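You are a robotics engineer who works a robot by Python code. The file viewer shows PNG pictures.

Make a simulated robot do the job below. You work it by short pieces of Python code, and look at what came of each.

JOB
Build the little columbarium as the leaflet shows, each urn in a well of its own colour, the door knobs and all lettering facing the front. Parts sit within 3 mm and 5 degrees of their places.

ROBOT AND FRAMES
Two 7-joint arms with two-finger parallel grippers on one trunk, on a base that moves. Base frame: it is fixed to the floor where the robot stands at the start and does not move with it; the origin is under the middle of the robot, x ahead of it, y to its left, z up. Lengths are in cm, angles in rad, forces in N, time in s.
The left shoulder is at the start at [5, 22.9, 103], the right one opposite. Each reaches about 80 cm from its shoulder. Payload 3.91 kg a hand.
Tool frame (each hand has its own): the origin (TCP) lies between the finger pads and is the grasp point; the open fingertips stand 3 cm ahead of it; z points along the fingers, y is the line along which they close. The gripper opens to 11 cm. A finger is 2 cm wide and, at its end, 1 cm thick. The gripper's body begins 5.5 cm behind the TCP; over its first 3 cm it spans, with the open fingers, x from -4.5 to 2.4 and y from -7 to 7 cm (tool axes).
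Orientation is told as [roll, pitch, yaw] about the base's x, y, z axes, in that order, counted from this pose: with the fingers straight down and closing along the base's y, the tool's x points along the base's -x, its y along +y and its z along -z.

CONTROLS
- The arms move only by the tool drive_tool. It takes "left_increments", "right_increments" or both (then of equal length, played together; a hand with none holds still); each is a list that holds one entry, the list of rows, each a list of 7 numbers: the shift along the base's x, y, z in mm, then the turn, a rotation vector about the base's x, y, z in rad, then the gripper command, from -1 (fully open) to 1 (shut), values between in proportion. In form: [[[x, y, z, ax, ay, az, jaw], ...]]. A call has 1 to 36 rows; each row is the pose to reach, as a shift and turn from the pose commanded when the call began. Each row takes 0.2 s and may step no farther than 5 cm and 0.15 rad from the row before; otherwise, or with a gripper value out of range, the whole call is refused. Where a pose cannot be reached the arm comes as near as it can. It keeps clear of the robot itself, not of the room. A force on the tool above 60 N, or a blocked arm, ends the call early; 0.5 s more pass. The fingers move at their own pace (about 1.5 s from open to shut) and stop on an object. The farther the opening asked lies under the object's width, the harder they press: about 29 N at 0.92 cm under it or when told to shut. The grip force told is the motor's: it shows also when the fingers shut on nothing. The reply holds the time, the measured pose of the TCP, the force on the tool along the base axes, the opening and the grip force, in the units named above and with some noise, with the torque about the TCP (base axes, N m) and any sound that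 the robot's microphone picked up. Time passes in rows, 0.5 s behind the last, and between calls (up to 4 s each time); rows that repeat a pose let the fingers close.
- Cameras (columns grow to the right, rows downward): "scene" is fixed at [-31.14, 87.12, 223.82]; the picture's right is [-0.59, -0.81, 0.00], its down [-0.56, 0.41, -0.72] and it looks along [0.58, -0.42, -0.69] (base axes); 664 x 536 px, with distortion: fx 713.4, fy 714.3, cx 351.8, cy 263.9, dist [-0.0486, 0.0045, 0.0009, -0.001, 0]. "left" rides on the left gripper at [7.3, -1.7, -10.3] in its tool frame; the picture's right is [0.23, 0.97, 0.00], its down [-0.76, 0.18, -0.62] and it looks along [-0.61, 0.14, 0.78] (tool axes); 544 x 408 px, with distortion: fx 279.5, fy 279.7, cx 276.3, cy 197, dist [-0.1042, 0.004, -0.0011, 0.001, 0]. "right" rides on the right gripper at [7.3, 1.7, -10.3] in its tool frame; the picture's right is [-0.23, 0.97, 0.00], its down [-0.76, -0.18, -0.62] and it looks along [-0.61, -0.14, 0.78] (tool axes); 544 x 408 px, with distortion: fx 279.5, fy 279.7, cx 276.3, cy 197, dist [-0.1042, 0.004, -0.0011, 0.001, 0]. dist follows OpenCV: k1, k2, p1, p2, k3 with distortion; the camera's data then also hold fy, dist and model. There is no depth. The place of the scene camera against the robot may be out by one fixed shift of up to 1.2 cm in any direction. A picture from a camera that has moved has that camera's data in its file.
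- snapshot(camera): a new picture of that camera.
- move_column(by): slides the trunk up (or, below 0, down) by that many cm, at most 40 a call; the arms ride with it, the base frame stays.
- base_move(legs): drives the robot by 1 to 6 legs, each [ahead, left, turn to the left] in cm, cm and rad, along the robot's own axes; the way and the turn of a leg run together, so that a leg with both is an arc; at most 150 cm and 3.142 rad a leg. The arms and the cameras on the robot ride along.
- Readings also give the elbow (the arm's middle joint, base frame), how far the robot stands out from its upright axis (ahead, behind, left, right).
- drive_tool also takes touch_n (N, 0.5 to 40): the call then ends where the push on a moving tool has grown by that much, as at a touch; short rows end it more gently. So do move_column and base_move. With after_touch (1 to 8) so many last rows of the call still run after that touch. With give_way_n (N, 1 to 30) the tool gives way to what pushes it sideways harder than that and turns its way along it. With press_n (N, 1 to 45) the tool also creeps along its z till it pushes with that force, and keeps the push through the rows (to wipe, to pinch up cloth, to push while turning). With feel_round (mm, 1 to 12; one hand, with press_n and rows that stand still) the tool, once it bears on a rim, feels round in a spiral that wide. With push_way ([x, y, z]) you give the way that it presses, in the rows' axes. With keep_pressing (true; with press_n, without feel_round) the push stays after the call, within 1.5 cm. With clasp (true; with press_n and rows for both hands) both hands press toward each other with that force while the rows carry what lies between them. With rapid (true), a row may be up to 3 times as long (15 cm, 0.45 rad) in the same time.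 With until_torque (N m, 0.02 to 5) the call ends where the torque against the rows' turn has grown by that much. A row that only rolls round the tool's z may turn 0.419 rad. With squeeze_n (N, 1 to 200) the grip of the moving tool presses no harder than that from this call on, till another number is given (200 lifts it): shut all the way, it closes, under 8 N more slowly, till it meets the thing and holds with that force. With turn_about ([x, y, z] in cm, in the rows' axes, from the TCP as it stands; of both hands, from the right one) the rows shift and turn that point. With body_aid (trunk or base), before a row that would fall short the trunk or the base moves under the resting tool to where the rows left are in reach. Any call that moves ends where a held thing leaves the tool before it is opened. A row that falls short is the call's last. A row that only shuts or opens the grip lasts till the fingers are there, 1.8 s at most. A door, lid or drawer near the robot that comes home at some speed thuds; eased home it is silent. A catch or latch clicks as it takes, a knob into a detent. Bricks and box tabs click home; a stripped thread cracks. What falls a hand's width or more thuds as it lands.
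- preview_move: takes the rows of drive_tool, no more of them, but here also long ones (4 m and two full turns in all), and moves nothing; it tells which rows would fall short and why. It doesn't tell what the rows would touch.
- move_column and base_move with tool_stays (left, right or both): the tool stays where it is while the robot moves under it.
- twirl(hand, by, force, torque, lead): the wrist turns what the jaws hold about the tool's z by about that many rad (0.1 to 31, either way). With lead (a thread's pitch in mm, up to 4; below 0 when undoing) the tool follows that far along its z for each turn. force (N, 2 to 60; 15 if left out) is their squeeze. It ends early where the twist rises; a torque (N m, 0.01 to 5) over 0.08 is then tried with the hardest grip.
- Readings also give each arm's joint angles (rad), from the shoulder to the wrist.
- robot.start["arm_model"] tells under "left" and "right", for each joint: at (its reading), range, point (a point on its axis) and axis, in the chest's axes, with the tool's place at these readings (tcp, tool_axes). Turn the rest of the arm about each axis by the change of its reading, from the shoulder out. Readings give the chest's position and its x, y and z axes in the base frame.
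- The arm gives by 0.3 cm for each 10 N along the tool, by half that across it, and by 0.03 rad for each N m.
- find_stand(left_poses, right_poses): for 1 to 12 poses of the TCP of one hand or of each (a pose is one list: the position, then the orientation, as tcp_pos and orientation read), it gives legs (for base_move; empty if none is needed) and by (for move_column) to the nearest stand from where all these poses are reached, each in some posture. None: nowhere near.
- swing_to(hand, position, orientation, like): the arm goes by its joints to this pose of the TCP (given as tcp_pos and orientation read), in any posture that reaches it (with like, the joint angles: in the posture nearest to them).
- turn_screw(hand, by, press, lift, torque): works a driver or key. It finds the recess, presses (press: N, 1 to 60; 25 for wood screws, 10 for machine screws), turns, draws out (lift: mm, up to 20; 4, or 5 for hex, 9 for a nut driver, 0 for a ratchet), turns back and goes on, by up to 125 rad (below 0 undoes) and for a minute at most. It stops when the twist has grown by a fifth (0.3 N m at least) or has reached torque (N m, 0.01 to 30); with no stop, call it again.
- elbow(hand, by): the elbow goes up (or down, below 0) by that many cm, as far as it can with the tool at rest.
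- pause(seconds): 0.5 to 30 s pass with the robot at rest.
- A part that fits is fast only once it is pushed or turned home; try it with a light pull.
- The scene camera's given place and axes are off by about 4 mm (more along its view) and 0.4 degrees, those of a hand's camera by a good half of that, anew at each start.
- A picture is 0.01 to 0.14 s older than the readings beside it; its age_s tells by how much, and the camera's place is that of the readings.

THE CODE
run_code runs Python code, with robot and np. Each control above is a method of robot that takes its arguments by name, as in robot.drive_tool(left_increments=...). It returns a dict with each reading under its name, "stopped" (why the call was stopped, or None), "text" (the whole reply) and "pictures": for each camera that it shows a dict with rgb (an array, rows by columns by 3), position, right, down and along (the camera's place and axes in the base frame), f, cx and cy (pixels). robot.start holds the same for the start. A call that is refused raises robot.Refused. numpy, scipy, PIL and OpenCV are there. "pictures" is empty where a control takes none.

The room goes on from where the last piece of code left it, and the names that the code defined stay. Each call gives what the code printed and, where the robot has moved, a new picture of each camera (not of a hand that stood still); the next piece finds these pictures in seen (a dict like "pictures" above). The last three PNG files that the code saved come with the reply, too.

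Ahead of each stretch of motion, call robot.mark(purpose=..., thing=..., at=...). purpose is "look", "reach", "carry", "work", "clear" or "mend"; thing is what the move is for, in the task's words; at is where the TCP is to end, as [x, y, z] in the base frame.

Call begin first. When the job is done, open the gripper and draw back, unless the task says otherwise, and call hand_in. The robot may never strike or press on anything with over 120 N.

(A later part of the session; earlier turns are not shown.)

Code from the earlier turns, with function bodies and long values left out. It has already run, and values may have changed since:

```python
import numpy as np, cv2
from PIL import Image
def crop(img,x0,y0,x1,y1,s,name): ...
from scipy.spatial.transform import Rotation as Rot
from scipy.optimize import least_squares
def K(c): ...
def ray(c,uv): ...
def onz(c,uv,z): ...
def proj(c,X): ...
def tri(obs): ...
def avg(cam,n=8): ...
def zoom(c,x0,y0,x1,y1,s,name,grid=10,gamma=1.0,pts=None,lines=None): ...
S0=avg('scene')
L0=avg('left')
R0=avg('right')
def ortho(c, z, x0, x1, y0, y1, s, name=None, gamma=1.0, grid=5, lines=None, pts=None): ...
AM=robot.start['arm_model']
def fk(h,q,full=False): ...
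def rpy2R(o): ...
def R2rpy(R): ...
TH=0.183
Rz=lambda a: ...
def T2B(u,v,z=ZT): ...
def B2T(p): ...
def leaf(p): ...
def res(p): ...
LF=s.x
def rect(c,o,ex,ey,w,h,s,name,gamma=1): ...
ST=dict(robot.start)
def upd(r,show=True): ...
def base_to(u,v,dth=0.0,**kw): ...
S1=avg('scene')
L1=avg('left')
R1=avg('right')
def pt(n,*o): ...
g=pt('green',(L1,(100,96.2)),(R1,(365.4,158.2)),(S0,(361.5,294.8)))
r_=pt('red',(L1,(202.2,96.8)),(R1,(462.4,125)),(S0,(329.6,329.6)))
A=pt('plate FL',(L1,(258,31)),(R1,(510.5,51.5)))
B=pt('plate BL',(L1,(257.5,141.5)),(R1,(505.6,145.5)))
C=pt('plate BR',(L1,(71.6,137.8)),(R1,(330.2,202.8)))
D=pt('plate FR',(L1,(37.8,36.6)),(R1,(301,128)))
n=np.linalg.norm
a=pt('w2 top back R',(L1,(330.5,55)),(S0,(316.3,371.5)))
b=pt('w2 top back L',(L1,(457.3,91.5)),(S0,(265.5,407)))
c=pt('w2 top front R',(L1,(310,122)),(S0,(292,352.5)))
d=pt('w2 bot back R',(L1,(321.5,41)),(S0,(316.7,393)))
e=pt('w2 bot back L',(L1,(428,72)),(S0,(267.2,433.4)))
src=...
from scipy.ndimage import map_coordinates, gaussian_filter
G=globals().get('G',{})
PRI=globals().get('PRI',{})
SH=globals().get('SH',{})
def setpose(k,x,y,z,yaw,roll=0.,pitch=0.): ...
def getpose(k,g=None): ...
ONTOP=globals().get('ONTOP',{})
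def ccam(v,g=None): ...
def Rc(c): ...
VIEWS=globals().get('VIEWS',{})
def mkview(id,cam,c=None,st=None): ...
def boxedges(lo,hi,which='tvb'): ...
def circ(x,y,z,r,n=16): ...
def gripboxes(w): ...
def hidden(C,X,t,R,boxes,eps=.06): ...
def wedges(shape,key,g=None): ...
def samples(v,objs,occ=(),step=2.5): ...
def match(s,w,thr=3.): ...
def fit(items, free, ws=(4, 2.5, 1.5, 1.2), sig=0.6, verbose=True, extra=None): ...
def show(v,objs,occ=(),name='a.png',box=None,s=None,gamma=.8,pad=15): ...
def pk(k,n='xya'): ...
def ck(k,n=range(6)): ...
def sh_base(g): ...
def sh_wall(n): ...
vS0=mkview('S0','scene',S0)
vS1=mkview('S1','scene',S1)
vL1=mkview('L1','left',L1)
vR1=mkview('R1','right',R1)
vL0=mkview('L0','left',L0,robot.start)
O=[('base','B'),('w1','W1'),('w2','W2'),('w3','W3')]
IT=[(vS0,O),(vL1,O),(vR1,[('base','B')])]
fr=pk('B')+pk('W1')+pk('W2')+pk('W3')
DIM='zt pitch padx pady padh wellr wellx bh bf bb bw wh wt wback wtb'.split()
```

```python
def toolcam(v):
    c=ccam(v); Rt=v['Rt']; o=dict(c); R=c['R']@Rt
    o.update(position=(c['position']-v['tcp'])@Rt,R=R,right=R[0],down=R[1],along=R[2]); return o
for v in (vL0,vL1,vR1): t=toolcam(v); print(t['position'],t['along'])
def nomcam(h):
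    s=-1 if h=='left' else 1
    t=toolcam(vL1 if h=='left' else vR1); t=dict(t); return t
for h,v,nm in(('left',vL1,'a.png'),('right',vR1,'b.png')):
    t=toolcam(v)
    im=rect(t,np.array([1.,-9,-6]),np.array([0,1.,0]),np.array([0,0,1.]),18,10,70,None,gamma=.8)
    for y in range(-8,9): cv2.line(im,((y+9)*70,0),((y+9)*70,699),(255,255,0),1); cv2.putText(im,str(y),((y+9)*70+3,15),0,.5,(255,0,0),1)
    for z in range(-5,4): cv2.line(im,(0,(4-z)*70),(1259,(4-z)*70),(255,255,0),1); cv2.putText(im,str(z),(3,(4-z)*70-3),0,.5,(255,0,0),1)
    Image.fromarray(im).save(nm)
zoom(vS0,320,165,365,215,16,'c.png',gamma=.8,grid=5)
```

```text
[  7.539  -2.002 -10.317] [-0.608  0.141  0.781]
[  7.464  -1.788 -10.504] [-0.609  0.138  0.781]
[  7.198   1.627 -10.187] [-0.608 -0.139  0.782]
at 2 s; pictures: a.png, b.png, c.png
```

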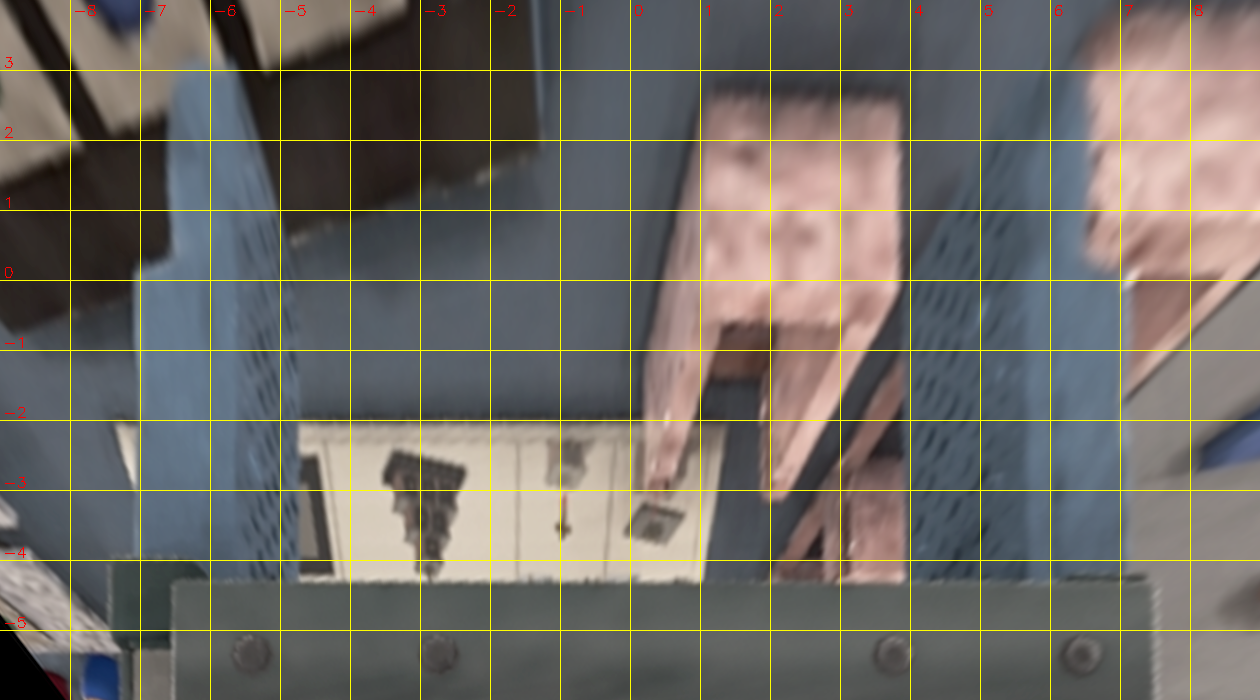

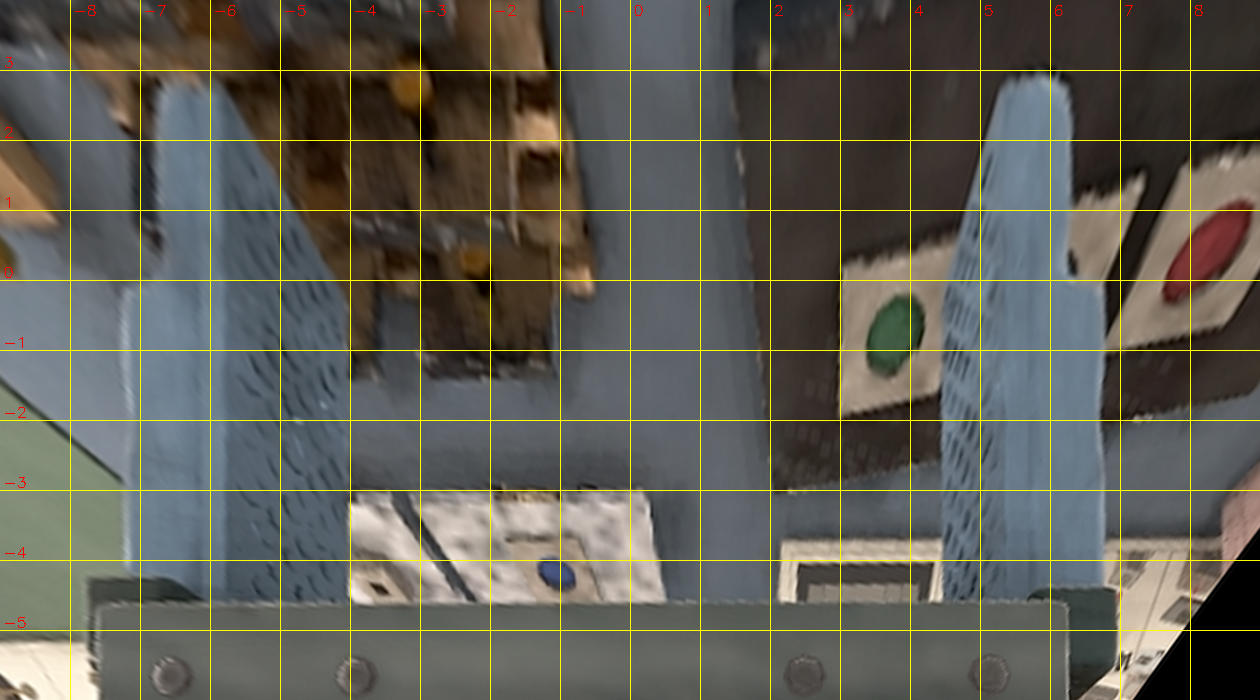

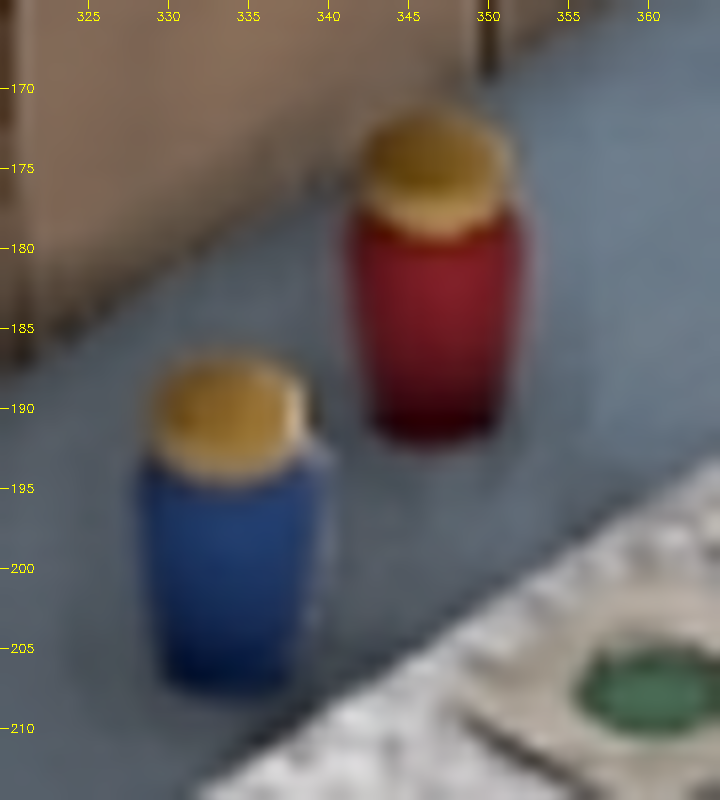

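```python
x,y,h=ST['robot x, y, heading']
lines=[]
for z,r in((82,15),(70,15),(103,15)):
    P=[proj(S1,[x+r*np.cos(a),y+r*np.sin(a),z]) for a in np.linspace(0,2*np.pi,40)]; lines+=list(zip(P[:-1],P[1:]))
    lines.append((proj(S1,[x,y,z]),proj(S1,[x+r*np.cos(h),y+r*np.sin(h),z])))
zoom(S1,350,290,620,536,4,'a.png',grid=20,gamma=.8,lines=lines)
def ik(h,pos,R,chest,hd,q0,w0=0.02):
    Rb=Rz(hd); p=(np.array(pos)-chest)@Rb; A=Rb.T@R; lim=np.array(AM[h]['range']); q0=np.clip(q0,lim[:,0]+1e-3,lim[:,1]-1e-3)
    def res(q):
        X,B=fk(h,q); return np.r_[X-p,20*Rot.from_matrix(B@A.T).as_rotvec(),w0*(q-q0)]
    s=least_squares(res,q0,bounds=(lim[:,0],lim[:,1])); X,B,pts,_=fk(h,s.x,True)
    return s.x,np.linalg.norm(s.fun[:6]),pts@Rb.T+chest
def chest_at(u,v,z=103): p=T2B(u,v,z); return p
ZT=82.0
for n,uv in dict(g=(154,333),b=(181,293),b2=(333.7,205.3),r=(346.6,189.3),r2=(446.5,231),cross=(473.5,235)).items(): print(n,B2T(onz(ccam(vS0),uv,ZT)))
for n,uv in dict(g=(153,319),b=(178.2,276.7),b2=(333.8,190),r=(346.6,174.8),r2=(448.4,215)).items(): print(n,B2T(onz(ccam(vS0),uv,ZT+6.1)))
for n,uv in dict(FL=(219,497),FR=(527.5,233.5),BR=(380.5,152),BL=(70,344),tent=(177.5,313)).items(): print(n,B2T(onz(ccam(vS0),uv,ZT)))
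for k in('B','W1','W2','W3'): print(k,B2T(getpose(k)[0]))
```

```text
g [48.255 41.636 82.   ]
b [54.95  27.907 82.   ]
b2 [ 51.304 -28.626  82.   ]
r [ 54.042 -37.349  82.   ]
r2 [ 17.94  -43.567  82.   ]
cross [ 10.904 -47.784  82.   ]
g [47.15  41.329 88.1  ]
b [54.993 27.59  88.1  ]
b2 [ 51.204 -28.695  88.1  ]
r [ 53.767 -37.083  88.1  ]
r2 [ 18.101 -43.763  88.1  ]
FL [-0.594 59.243 82.   ]
FR [ -0.559 -59.753  82.   ]
BR [ 60.086 -60.546  82.   ]
BL [60.948 59.044 82.   ]
tent [49.558 33.08  82.   ]
B [15.146  3.374 82.08 ]
W1 [23.414 31.182 82.08 ]
W2 [ 7.828 33.338 82.08 ]
W3 [29.524 46.6   82.08 ]
at 2 s; pictures: a.png
```

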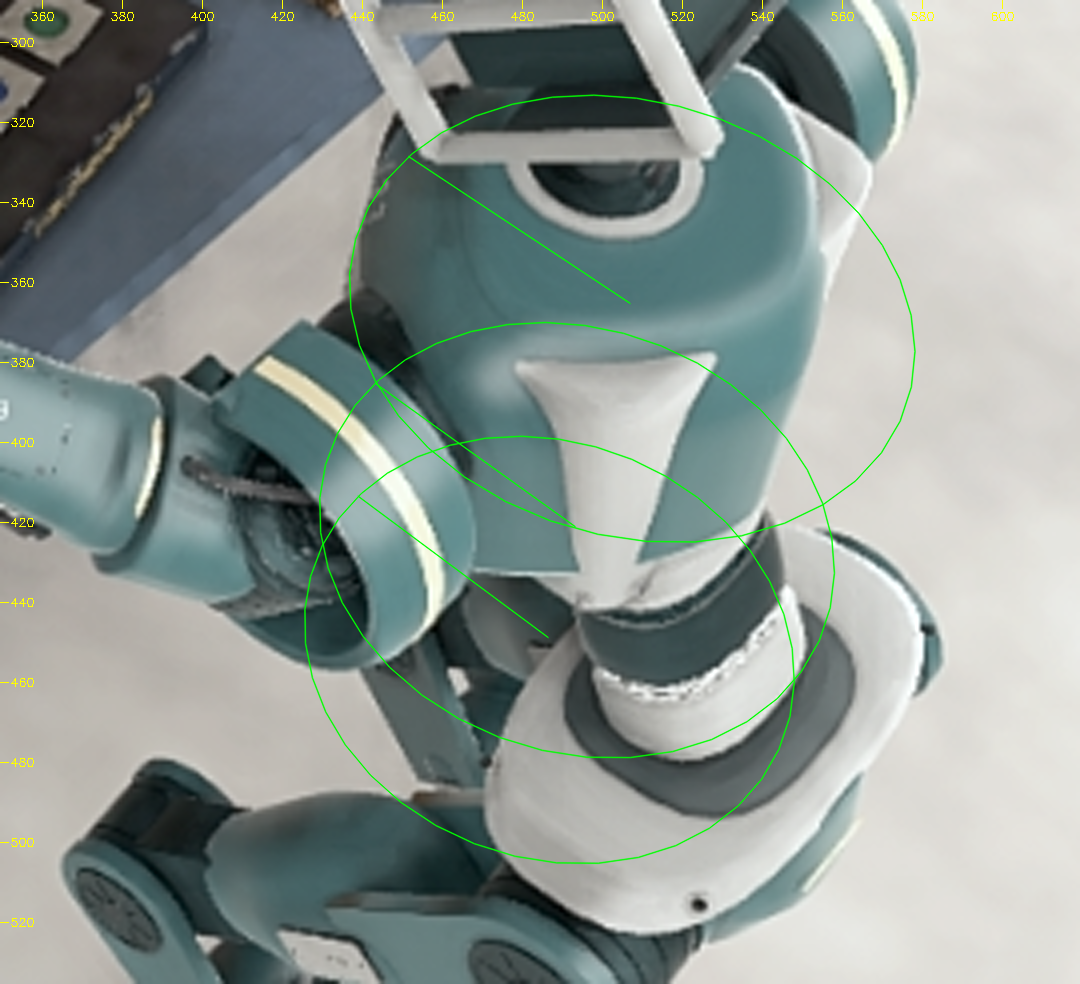

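```python
for uv in [(215,233),(250,221),(300,206),(350,189),(390,175.5),(470,149),(530,129.5)]: print(B2T(onz(R0,uv,0)))
print('legs',B2T(onz(R0,(275,203),0)),B2T(onz(R0,(230,121),0)))
# plank lines in the scene picture
for uv in [(97,327),(140,299),(321,186),(350,170)]: print(B2T(onz(ccam(vS0),uv,ZT)))
zoom(R0,200,150,420,250,6,'a.png',grid=10,gamma=.8)
zoom(vS0,290,160,345,260,12,'b.png',gamma=.7,grid=10)
```

```text
[  62.6   -101.645    0.   ]
[ 62.145 -76.664  -0.   ]
[ 63.14  -44.946   0.   ]
[ 62.789 -15.329   0.   ]
[62.662  6.98  -0.   ]
[62.95  49.948  0.   ]
[63.661 83.126  0.   ]
legs [ 55.294 -57.196  -0.   ] [  1.672 -56.39    0.   ]
[60.953 50.948 82.   ]
[61.269 37.124 82.   ]
[ 61.272 -32.838  82.   ]
[ 60.486 -45.696  82.   ]
at 2 s; pictures: a.png, b.png
```

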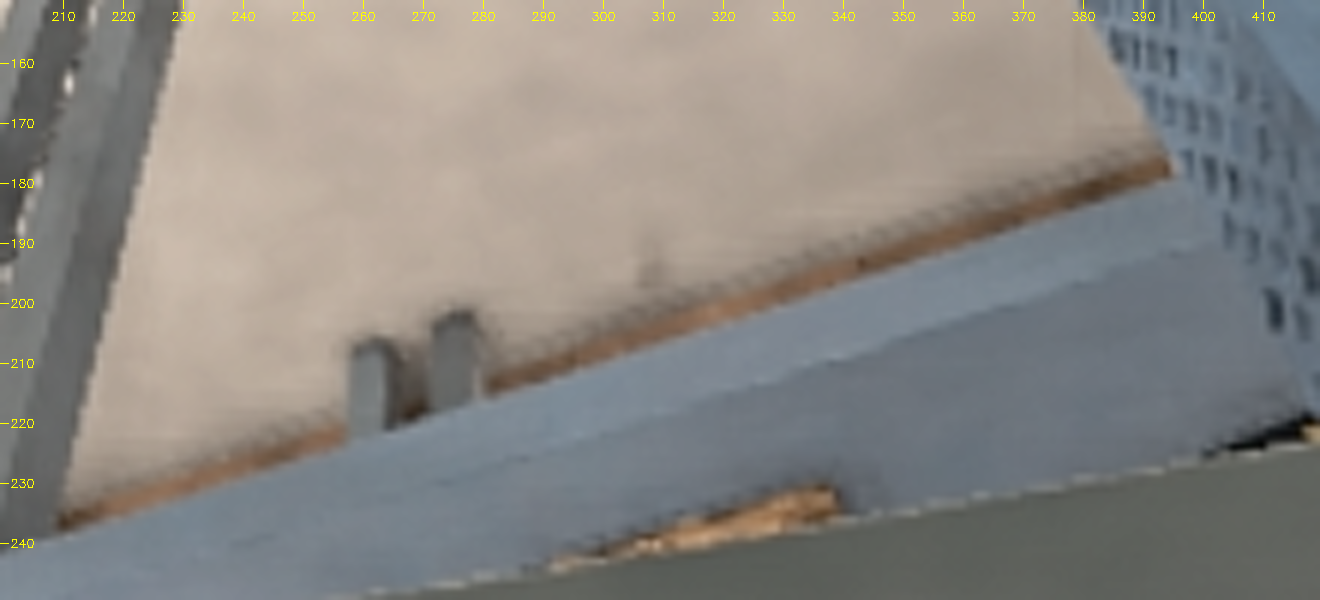

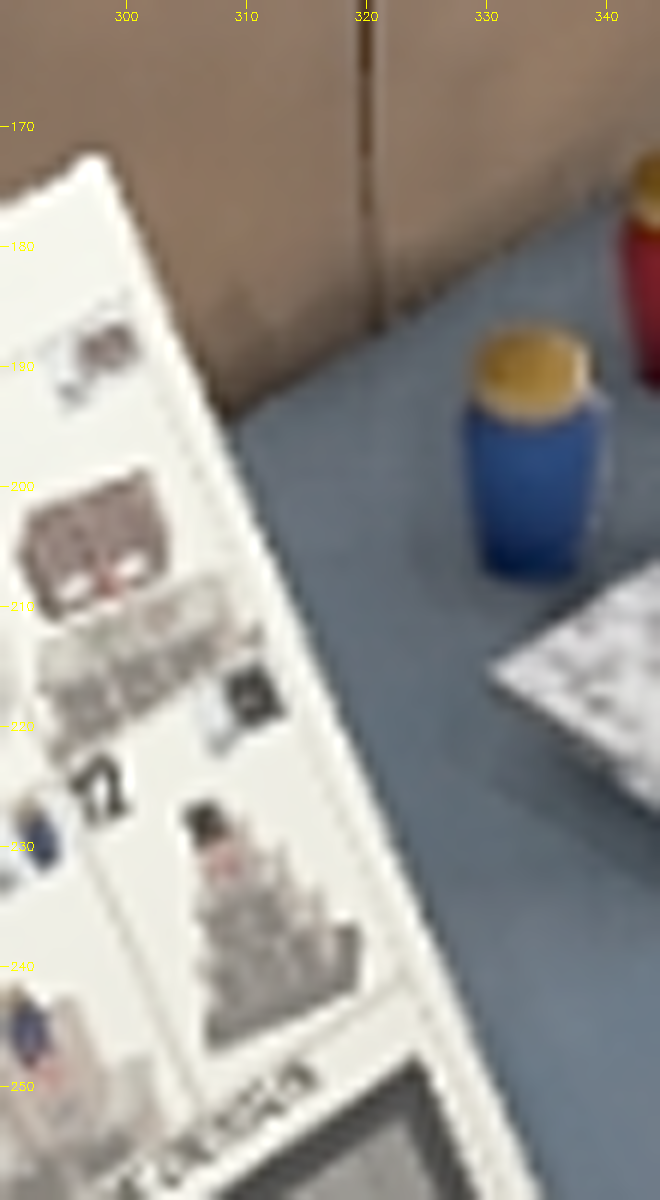

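```python
src2=r'''
from scipy.ndimage import gaussian_filter1d
CMD=globals().get('CMD',{}); JAW=globals().get('JAW',{'left':11.,'right':11.}); LOG=globals().get('LOG',[])
def sync(hs=('left','right')):
    for h in hs:
        o=np.array(ST[h+'_orientation'],float)
        if h in CMD: o[2]+=2*np.pi*np.round((CMD[h][5]-o[2])/(2*np.pi))
        CMD[h]=np.r_[ST[h+'_tcp_pos'],o]
def plan(h,wps,v=3.6,w=.125,rad=4.,acc=1.6,start=None):
    # wps: [x,y,z,roll,pitch,yaw,width]; corner-rounded, eased path, one pose per row
    P=[np.r_[CMD[h],JAW[h]] if start is None else np.array(start,float)]+[np.array(p,float) for p in wps]
    def cost(a,b): return max(np.linalg.norm(b[:3]-a[:3])/v,Rot.from_matrix(rpy2R(a[3:6])@rpy2R(b[3:6]).T).magnitude()/w)
    D=[P[0]]; rad=list(rad) if hasattr(rad,'__len__') else [rad]*len(P)
    def line(b):
        a=D[-1]; D.extend(a+(b-a)*t for t in np.linspace(0,1,41)[1:])
    for i in range(1,len(P)-1):
        a,b,c=P[i-1:i+2]; la=np.linalg.norm(b[:3]-a[:3])+1e-9; lc=np.linalg.norm(c[:3]-b[:3])+1e-9
        p=b+(a-b)*min(.49,rad[i-1]/la); q=b+(c-b)*min(.49,rad[i-1]/lc); line(p)
        D.extend((1-t)**2*p+2*t*(1-t)*b+t*t*q for t in np.linspace(0,1,21)[1:])
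    line(P[-1]); D=np.array(D)
    s=np.r_[0,np.cumsum([cost(a,b)+1e-7 for a,b in zip(D[:-1],D[1:])])]; L=s[-1]
    n=int(np.ceil(L+acc)) if L>acc else max(1,int(np.ceil(2*np.sqrt(L*acc))))
    t=(np.arange(n*20)+.5)/20; sp=np.minimum(1,np.minimum(t,n-t)/acc); u=np.cumsum(sp)[19::20]; u=u/u[-1]*L
    return np.stack([np.interp(u,s,D[:,k]) for k in range(7)],1)
def rows(h,poses):
    c=CMD[h]; R0=rpy2R(c[3:6])
    return [[float(x) for x in np.r_[(p[:3]-c[:3])*10,Rot.from_matrix(rpy2R(p[3:6])@R0.T).as_rotvec(),np.clip(1-2*p[6]/11,-1,1)]] for p in poses]
def brief(r,hs):
    for h in hs:
        print(f"t={r['time_s']} {h} tcp={r[h+'_tcp_pos']} o={r[h+'_orientation']} F={r[h+'_contact_force']} T={r[h+'_torque']} w={r[h+'_grip_width']} gf={r[h+'_grip_force']} q={r[h+'_joint angles']} elb={r[h+'_elbow']} chest={r['chest position']}")
        print('   meas-cmd',np.r_[np.array(r[h+'_tcp_pos'])-CMD[h][:3],Rot.from_matrix(rpy2R(r[h+'_orientation'])@rpy2R(CMD[h][3:6]).T).as_rotvec()])
    if r['stopped']: print('STOPPED:',r['stopped'])
    known=('time_s','left_','right_','trunk travel','robot x','stands out','chest ')
    for l in r['text'].split('\n'):
        if not l.startswith(known): print('   >>',l)
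def run(left=None,right=None,**kw):
    PP={h:np.array(p) for h,p in(('left',left),('right',right)) if p is not None}; n=max(len(p) for p in PP.values())
    for h in PP: PP[h]=np.r_[PP[h],np.repeat(PP[h][-1:],n-len(PP[h]),0)]
    k=int(np.ceil(n/36)); m=int(np.ceil(n/k))
    for i in range(0,n,m):
        r=robot.drive_tool(**{h+'_increments':[rows(h,p[i:i+m])] for h,p in PP.items()},**kw); upd(r,False)
        for h,p in PP.items(): CMD[h]=p[i:i+m][-1][:6].copy(); JAW[h]=float(p[i:i+m][-1][6])
        LOG.append(({k:v for k,v in r.items() if k!='pictures'},{h:CMD[h].copy() for h in CMD}))
        if r['stopped']: break
    brief(r,PP)
    if r['stopped']: sync(PP)
    return r
def prev(left=None,right=None):
    PP={h:np.array(p) for h,p in(('left',left),('right',right)) if p is not None}; n=max(len(p) for p in PP.values())
    for h in PP:
        PP[h]=np.r_[PP[h],np.repeat(PP[h][-1:],n-len(PP[h]),0)]
        if n>36: PP[h]=PP[h][np.linspace(0,n-1,36).round().astype(int)]
    r=robot.preview_move(**{h+'_increments':[rows(h,p)] for h,p in PP.items()}); print(n,'rows:',r['text']); return r
def W(p,yaw,w,roll=0.,pitch=0.): return np.r_[p,roll,pitch,yaw,w]
def here(h,dz=0.,w=None,d=(0,0,0)):
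    p=np.r_[CMD[h],JAW[h] if w is None else w]; p[2]+=dz; p[:3]+=d; return p
def loc(key,p):
    t,R=getpose(key); return t+R@np.array(p,float)
def mark(p,t,at): robot.mark(purpose=p,thing=t,at=[round(float(x),1) for x in at[:3]])
'''
exec(src2)
# stand check
for (u,v,dh) in [(-18,12,-.26)]:
    ch=chest_at(u,v);hd=TH+dh
    for n,h,p,yaw in (('W3','left',loc('W3',(.8,0,8)),1.754),('B','left',loc('B',(.8,0,10)),.36),('Bhi','left',loc('B',(.8,0,22)),.36),('g','left',T2B(47.5,41.4,90.5),.2),('r','right',T2B(18,-43.7,90.5),0.),('Br','right',loc('B',(0,7.5,11)),.36),('Brhi','right',loc('B',(0,7.5,21)),.36)):
        q,e,pts=ik(h,p,rpy2R([0,0,yaw]),ch,hd,np.array(ST[h+'_joint angles'])); print(n,round(e,3),q,'elbow',B2T(pts[3]))
```

```text
W3 0.0 [ 1.901  1.53  -1.717  1.844 -1.508  1.744 -0.992] elbow [  3.724  61.886 103.781]
B 0.0 [ 1.905  0.312 -1.642  1.92  -1.26   1.495 -1.12 ] elbow [ 22.214  32.863 112.756]
Bhi 0.0 [ 2.15   0.295 -1.559  1.737 -0.993  1.651 -1.235] elbow [ 18.987  33.213 119.582]
g 0.0 [ 1.791  0.884 -1.757  0.971 -1.448  1.637 -2.786] elbow [ 18.619  49.46  107.27 ]
r 0.0 [ 1.792  1.129 -1.678  1.381 -1.496  1.679 -2.967] elbow [-11.785 -41.463 106.09 ]
Br 0.0 [ 1.86   0.063 -1.531  1.816 -1.277  1.556 -1.822] elbow [  9.71  -19.024 111.938]
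Brhi 0.0 [ 2.035  0.055 -1.402  1.665 -1.086  1.703 -1.896] elbow [  7.708 -18.272 117.211]
at 2 s; pictures: none, as the robot has not moved
```

```python
mark('reach','three-niche wall',T2B(23.3,18.4,112.6))
base_to(-18,12,-.26); sync()
vL2=mkview('L2','left');vR2=mkview('R2','right');vS2=mkview('S2','scene')
for v in (vL2,vR2): t=toolcam(v); print(t['position'],t['along'])
show(vL2,O,name='a.png',box=(0,0,544,300),s=2.5);show(vR2,O,name='b.png',box=(0,0,544,300),s=2.5)
```

```text
time_s: 4.0
left_tcp_pos: [77.92, 29.23, 112.66]
left_orientation: [-0.001, -0.001, -0.084]
left_contact_force: [0.1, -0.1, 0.9]
left_torque: [-0.01, -0.01, -0.01]
left_grip_width: 10.99
left_grip_force: 0.0
left_joint angles: [2.183, 0.668, -1.431, 1.656, -1.0, 2.011, -1.986]
left_elbow: [67.13, 54.04, 117.97]
right_tcp_pos: [67.91, -3.98, 111.87]
right_orientation: [0.0, 0.0, -0.084]
right_contact_force: [1.0, -0.5, -0.1]
right_torque: [0.02, 0.0, 0.01]
right_grip_width: 10.99
right_grip_force: 0.2
right_joint angles: [2.175, 0.759, -1.3, 1.909, -0.864, 2.011, -1.763]
right_elbow: [59.25, -28.98, 117.18]
trunk travel left (down, up): [-25.0, 25.3]
robot x, y, heading: [38.76, 15.69, -0.084]
stands out: [42.6, 29.5, 47.1, 49.4]
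chest position: [38.48, 15.51, 102.93]
chest axes: [[0.9965, -0.0833, -0.0002], [0.0833, 0.9965, -0.0002], [0.0003, 0.0002, 1.0]]
[  7.48   -1.866 -10.475] [-0.609  0.143  0.781]
[  7.345   1.74  -10.244] [-0.608 -0.139  0.782]
at 4 s; pictures: scene, right, left, a.png, b.png
```

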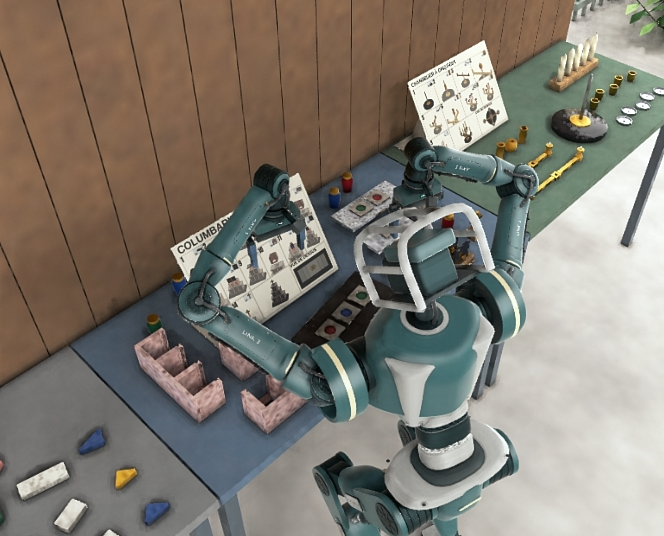

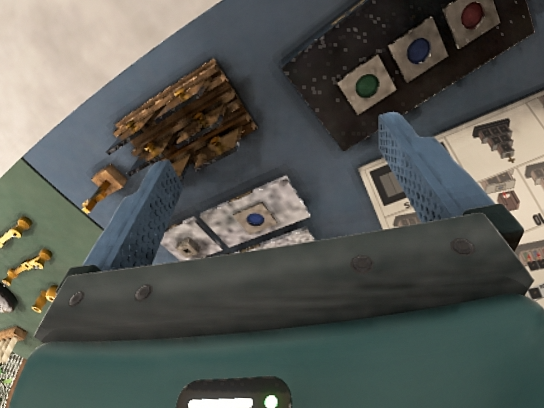

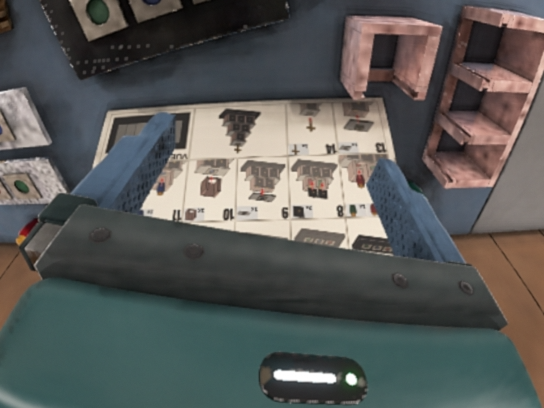

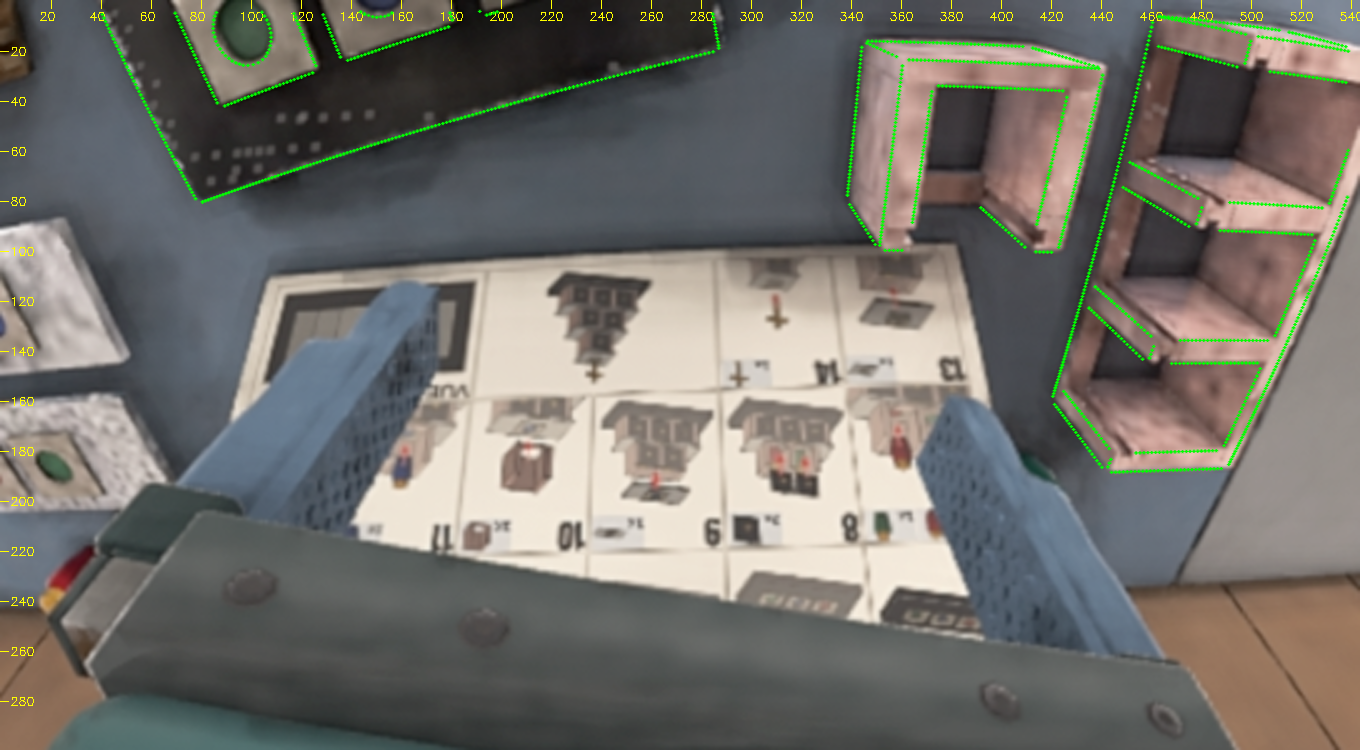

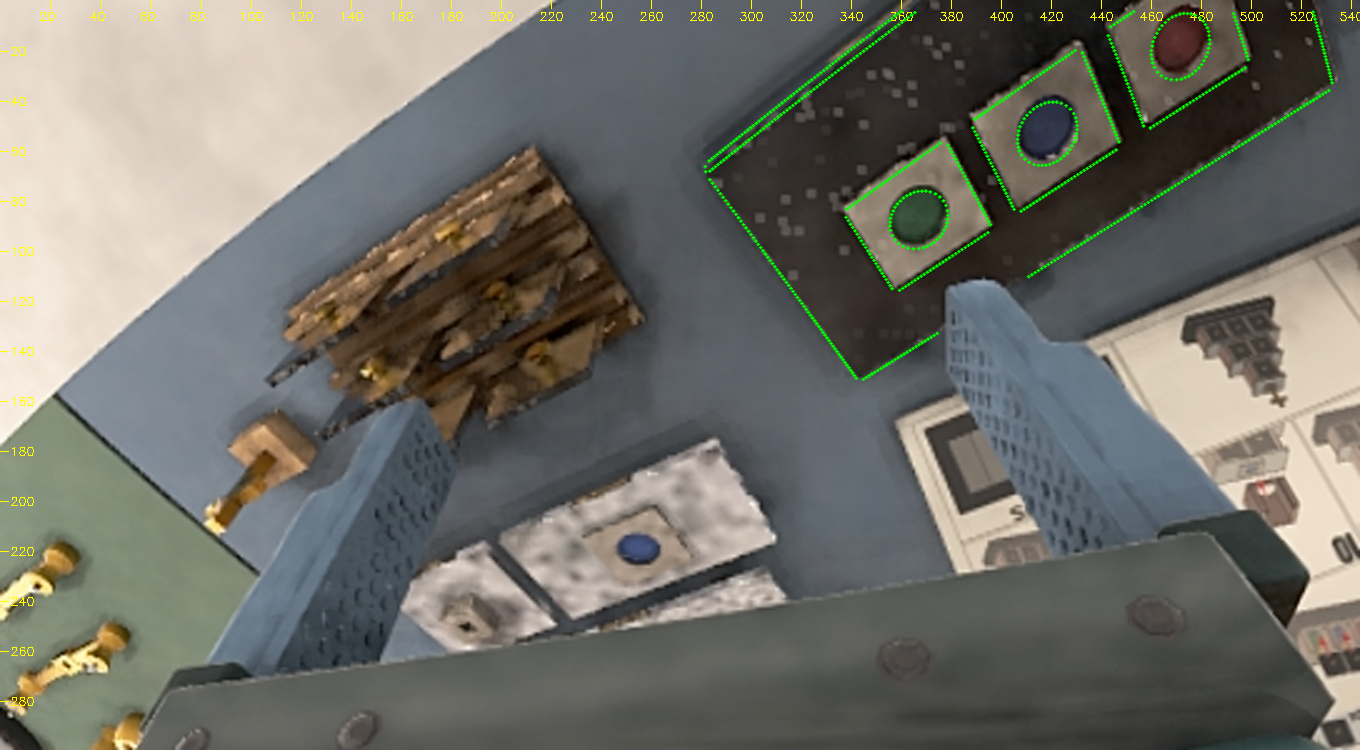

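```python
IT=[(vS0,O),(vL1,O),(vR1,O[:1]),(vL2,O),(vR2,O[:1])]
fit(IT,fr+DIM+ck('scene')+ck('left')+ck('right')+ck('L1')+ck('R1')+ck('L2')+ck('R2'),ws=(3,2,1.5,1.2))
o,ex,ey=leaf(LF); rect(ccam(vL2),o-ex*LF[2]/2+np.array([0,0,-.7]),ex,ey,LF[2],22,32,'a.png');
p=loc('W3',(.8,0,8.3+7)); P=plan('left',[W(p,G['W3.a'],11)]); prev(left=P)
```

```text
B.x=72.242(0.150) B.y=13.477(0.143) B.a=0.361(0.003) W1.x=75.309(0.181) W1.y=42.197(0.196) W1.a=3.310(0.005) W2.x=59.649(0.166) W2.y=41.453(0.194) W2.a=3.321(0.003) W3.x=78.420(0.202) W3.y=58.452(0.232) W3.a=1.757(0.003) zt=82.292(0.228) pitch=7.404(0.029) padx=5.587(0.036) pady=5.991(0.035) padh=0.804(0.046) wellr=1.528(0.018) wellx=0.000(0.028) bh=2.208(0.085) bf=8.491(0.040) bb=7.041(0.040) bw=14.991(0.060) wh=8.359(0.059) wt=1.401(0.018) wback=4.002(0.041) wtb=0.981(0.020) scene.0=0.231(0.465) scene.1=-0.636(0.469) scene.2=-0.032(0.594) scene.3=0.002(0.002) scene.4=-0.001(0.003) scene.5=0.004(0.002) left.0=-0.131(0.155) left.1=0.036(0.151) left.2=-0.100(0.148) left.3=0.002(0.002) left.4=0.001(0.002) left.5=-0.002(0.002) right.0=0.331(0.150) right.1=-0.097(0.153) right.2=0.088(0.147) right.3=0.003(0.003) right.4=-0.003(0.003) right.5=0.002(0.003)
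S0/B n=274 med=0.29 | S0/W1 n=95 med=0.19 | S0/W2 n=154 med=0.12 | S0/W3 n=199 med=0.12 | L1/B n=521 med=0.30 | L1/W1 n=156 med=0.17 | L1/W2 n=311 med=0.13 | L1/W3 n=58 med=0.24 | R1/B n=306 med=0.35 | L2/B n=198 med=0.29 | L2/W1 n=220 med=0.14 | L2/W3 n=356 med=0.19 | R2/B n=415 med=0.26
17 rows: every row is in reach
at 4 s; pictures: scene, a.png
```

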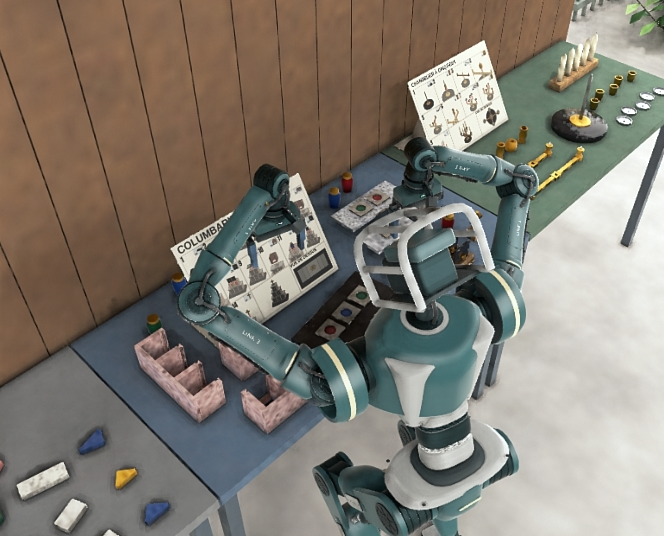

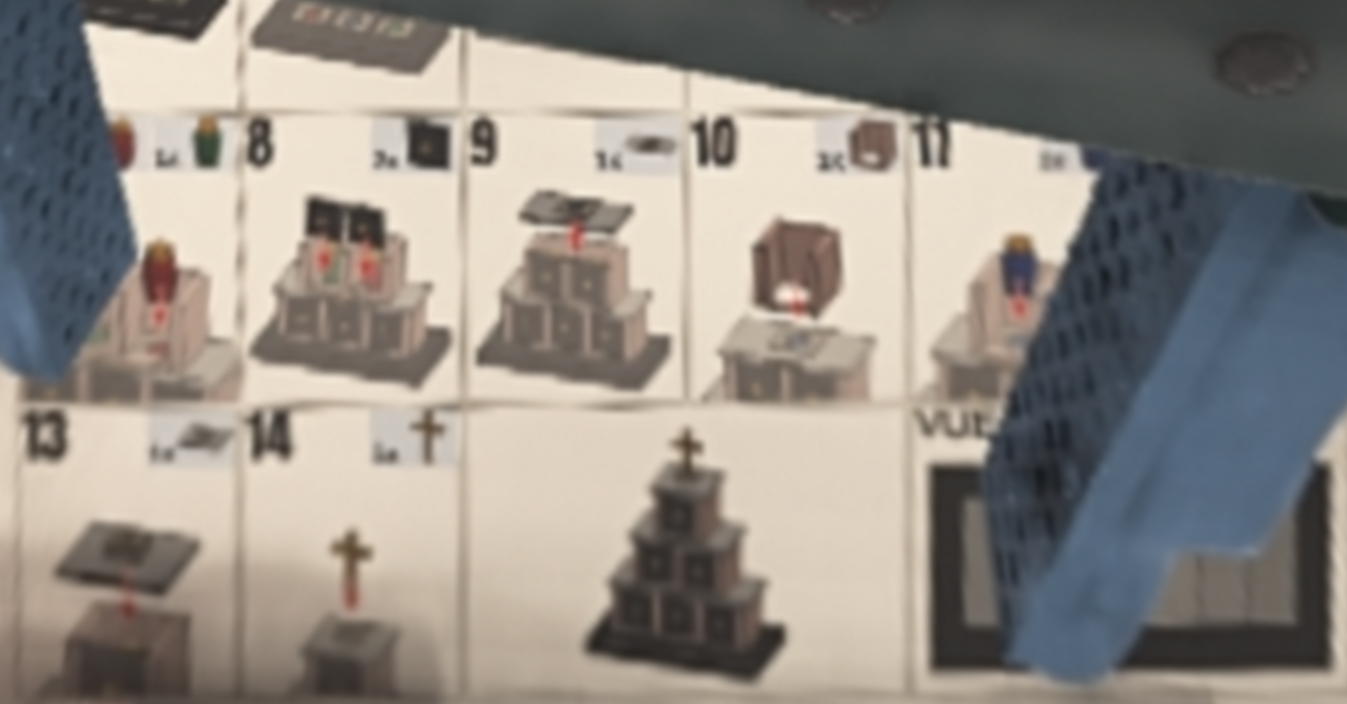

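```python
mark('reach','three-niche wall',p)
run(left=P)
vL3=mkview('L3','left')
show(vL3,O,name='a.png',box=(0,0,544,300),s=2.5); zoom(vL3,130,0,420,220,4.5,'b.png',gamma=.8)
t=toolcam(vL3); print(t['position'],t['along'])
```

```text
t=7.9 left tcp=[78.29, 59.05, 97.66] o=[-0.005, 0.001, 1.757] F=[0.2, 0.4, 0.4] T=[0.01, 0.01, -0.01] w=10.99 gf=0.0 q=[2.3, 1.487, -1.904, 1.791, -1.426, 1.937, -0.979] elb=[51.71, 68.38, 105.63] chest=[38.5, 15.53, 102.88]
   meas-cmd [ 0.019 -0.189  0.068 -0.    -0.005 -0.   ]
   >> left joints allow a turn about the tool's z of: [1.92, -3.84]
[  7.283  -1.718 -10.405] [-0.609  0.142  0.78 ]
at 8 s; pictures: scene, left, a.png, b.png
```

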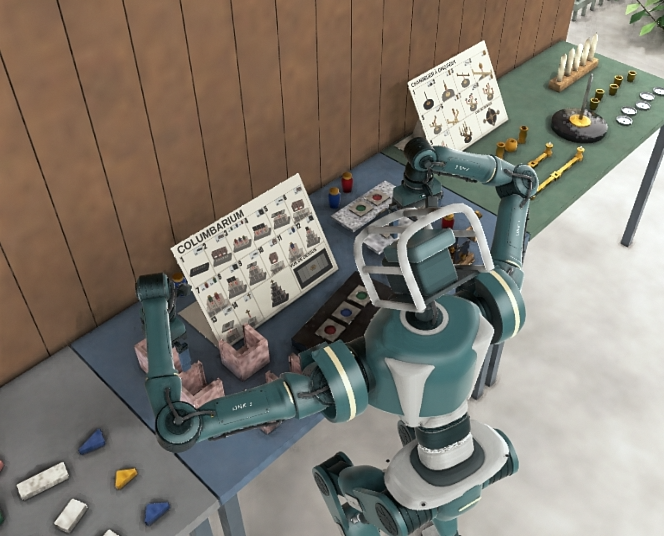

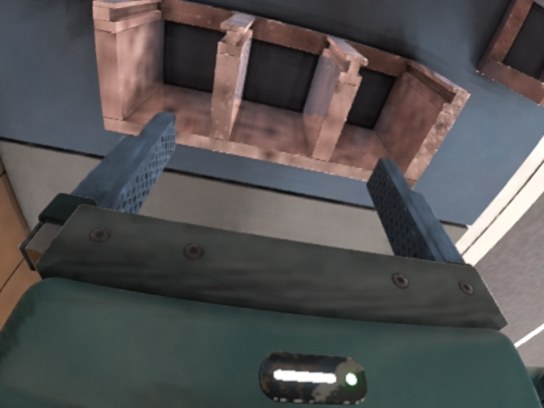

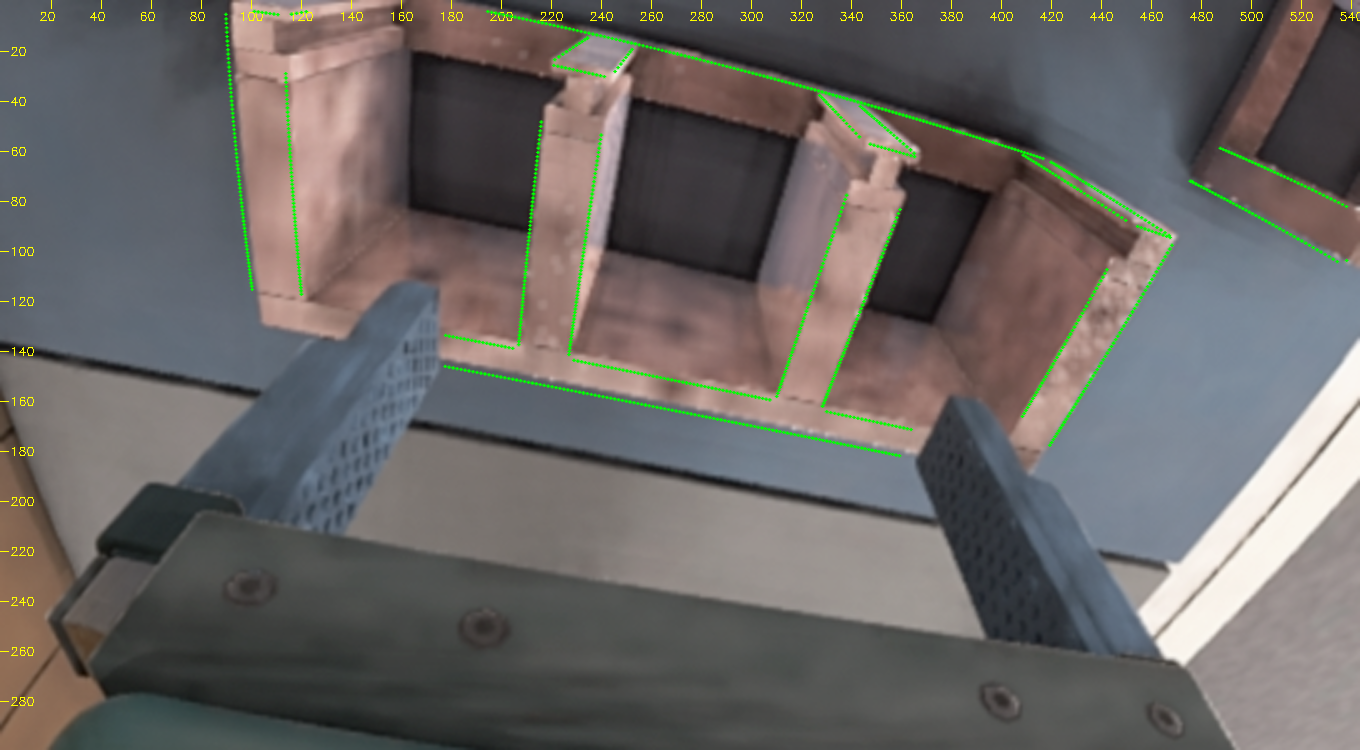

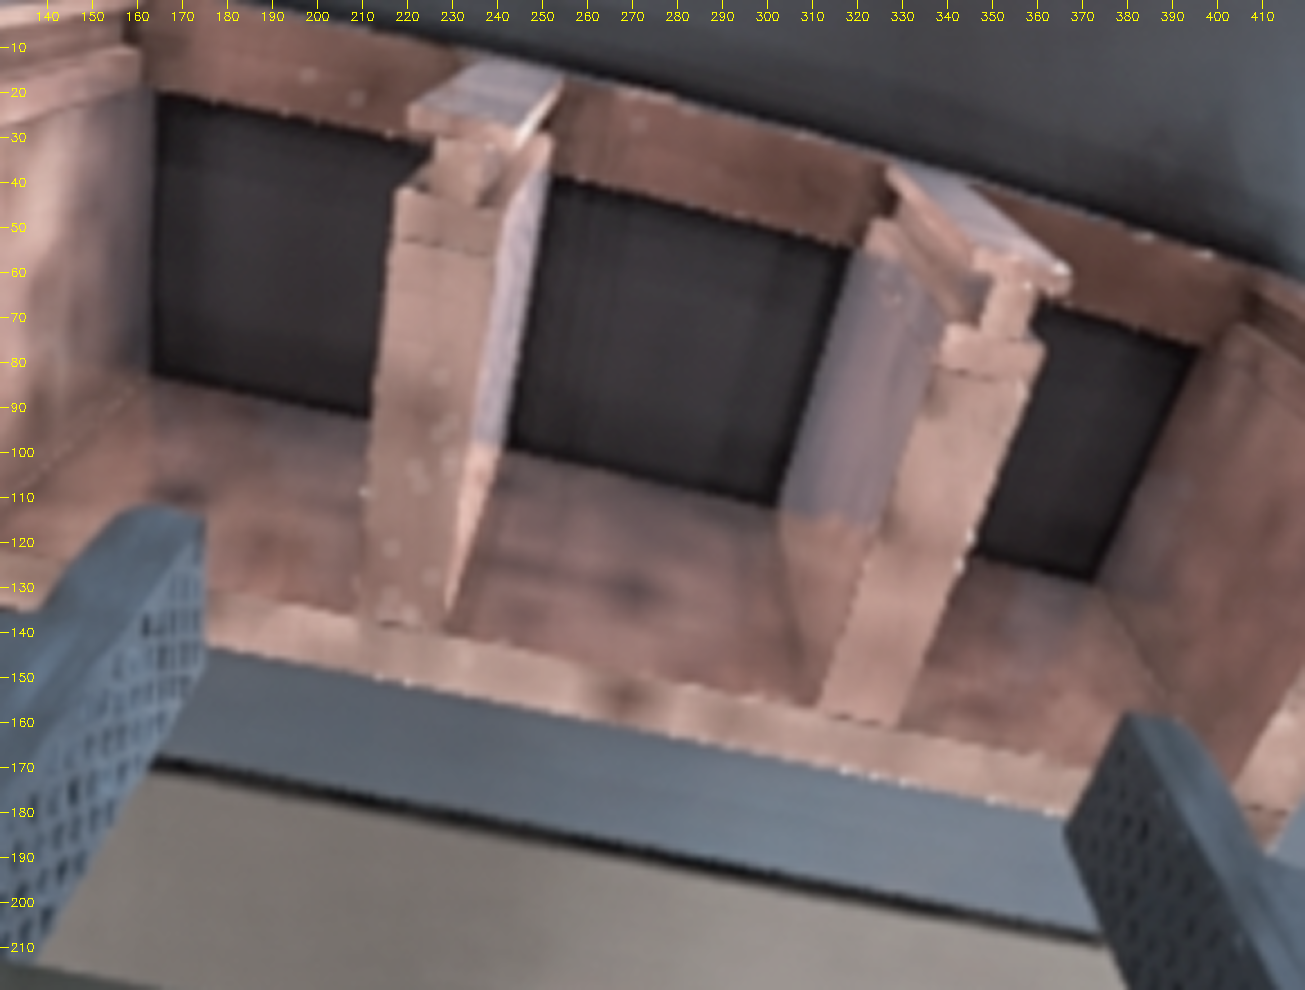

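```python
G.update(sillx=2.7,sill=.8,gro0=3.25,gro1=3.9,grod=.35)
def sh_wall(n):
    def f(g):
        Wd=n*g['pitch']/2+g['wt']/2; xb=g['wback'];xi=xb-g['wtb'];xf=-g['wfront'];h=g['wh'];t=g['wt']/2; s=g['sill']; xs=-g['sillx']; g0=-g['gro0'];g1=-g['gro1'];gd=g['grod']
        E=boxedges((xf,-Wd,0),(xb,Wd,h),'v')
        for z in(0,h): E+=[((xb,-Wd,z),(xb,Wd,z)),((xb,Wd,z),(xf,Wd,z)),((xb,-Wd,z),(xf,-Wd,z))]
        E+=[((xf,-Wd,0),(xf,Wd,0))]
        B=[((xi,-Wd,0),(xb,Wd,h)),((xf,-Wd,0),(xs,Wd,s))]
        for i in range(n+1):
            y=(i-n/2)*g['pitch']; B+=[((g0,y-t,0),(xb,y+t,h)),((xf,y-t,0),(g1,y+t,h)),((g1,y-t+gd*(i>0),0),(g0,y+t-gd*(i<n),h))]; E.append(((xf,y-t,h),(xf,y+t,h)))
            if i<n:
                y2=y+g['pitch']; a=y+t;b=y2-t
                E+=[((xi,a,h),(xi,b,h)),((xi,a,h),(g0,a,h)),((xi,b,h),(g0,b,h))]
                E+=[((xf,a,s),(xf,a,h)),((xf,b,s),(xf,b,h))]
                E+=[((xs,a,s),(xs,b,s)),((xi,a,0),(xi,b,0)),((xi,a,0),(xs,a,0)),((xi,b,0),(xs,b,0)),((xf,a,s),(xf,b,s))]
                for yy,sg in((a,-1),(b,1)):
                    E+=[((g0,yy,h),(g0,yy+sg*gd,h)),((g1,yy,h),(g1,yy+sg*gd,h)),((g0,yy+sg*gd,h),(g1,yy+sg*gd,h)),((g0,yy,s),(g0,yy,h))]
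        return E,B
    return f
SH.update(w1=sh_wall(1),w2=sh_wall(2),w3=sh_wall(3))
fit([(vL3,O[3:])],ck('L3')+pk('W3'),ws=(4,3))
IT=[(vS0,O),(vL1,O),(vR1,O[:1]),(vL2,O),(vR2,O[:1]),(vL3,O)]
DIM2=DIM+'sillx sill gro0 gro1 grod'.split()
fit(IT,fr+DIM2+ck('scene')+ck('left')+ck('right')+ck('L1')+ck('R1')+ck('L2')+ck('R2')+ck('L3'),ws=(3,2,1.5,1.2))
show(vL3,O[3:],name='a.png',box=(80,0,480,200),s=3.4)
t,R=getpose('W3')
ortho(ccam(vL3),G['zt']+G['wh'],t[0]-8,t[0]+8,t[1]-8,t[1]+6,60,'b.png',grid=1,gamma=.9);
```

```text
W3.x=78.416(0.064) W3.y=58.340(0.064) W3.a=1.757(0.001)
L3/W3 n=950 med=0.39
B.x=72.257(0.089) B.y=13.381(0.087) B.a=0.361(0.002) W1.x=75.342(0.070) W1.y=42.117(0.060) W1.a=3.309(0.004) W2.x=59.664(0.056) W2.y=41.363(0.056) W2.a=3.321(0.003) W3.x=78.475(0.075) W3.y=58.370(0.070) W3.a=1.756(0.002) zt=82.158(0.181) pitch=7.400(0.018) padx=5.586(0.032) pady=5.992(0.030) padh=0.808(0.047) wellr=1.526(0.017) wellx=-0.004(0.027) bh=2.351(0.083) bf=8.481(0.032) bb=7.042(0.035) bw=14.990(0.041) wh=8.416(0.037) wt=1.394(0.010) wback=3.989(0.023) wtb=0.984(0.014) sillx=2.545(0.016) sill=0.590(0.050) gro0=3.202(0.018) gro1=3.917(0.026) grod=0.382(0.020) scene.0=0.216(0.420) scene.1=-0.522(0.432) scene.2=-0.070(0.363) scene.3=0.001(0.002) scene.4=-0.002(0.002) scene.5=0.005(0.002) left.0=-0.148(0.072) left.1=0.037(0.109) left.2=-0.087(0.124) left.3=0.002(0.001) left.4=0.003(0.002) left.5=-0.001(0.002) right.0=0.275(0.138) right.1=-0.066(0.143) right.2=0.097(0.140) right.3=0.003(0.003) right.4=-0.002(0.003) right.5=0.002(0.002)
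S0/B n=274 med=0.24 | S0/W1 n=113 med=0.14 | S0/W2 n=192 med=0.13 | S0/W3 n=238 med=0.13 | L1/B n=524 med=0.31 | L1/W1 n=181 med=0.18 | L1/W2 n=394 med=0.15 | L1/W3 n=76 med=0.20 | R1/B n=309 med=0.36 | L2/B n=200 med=0.29 | L2/W1 n=269 med=0.16 | L2/W3 n=534 med=0.16 | R2/B n=412 med=0.25 | L3/W2 n=123 med=0.14 | L3/W3 n=935 med=0.22
at 8 s; pictures: a.png, b.png
```

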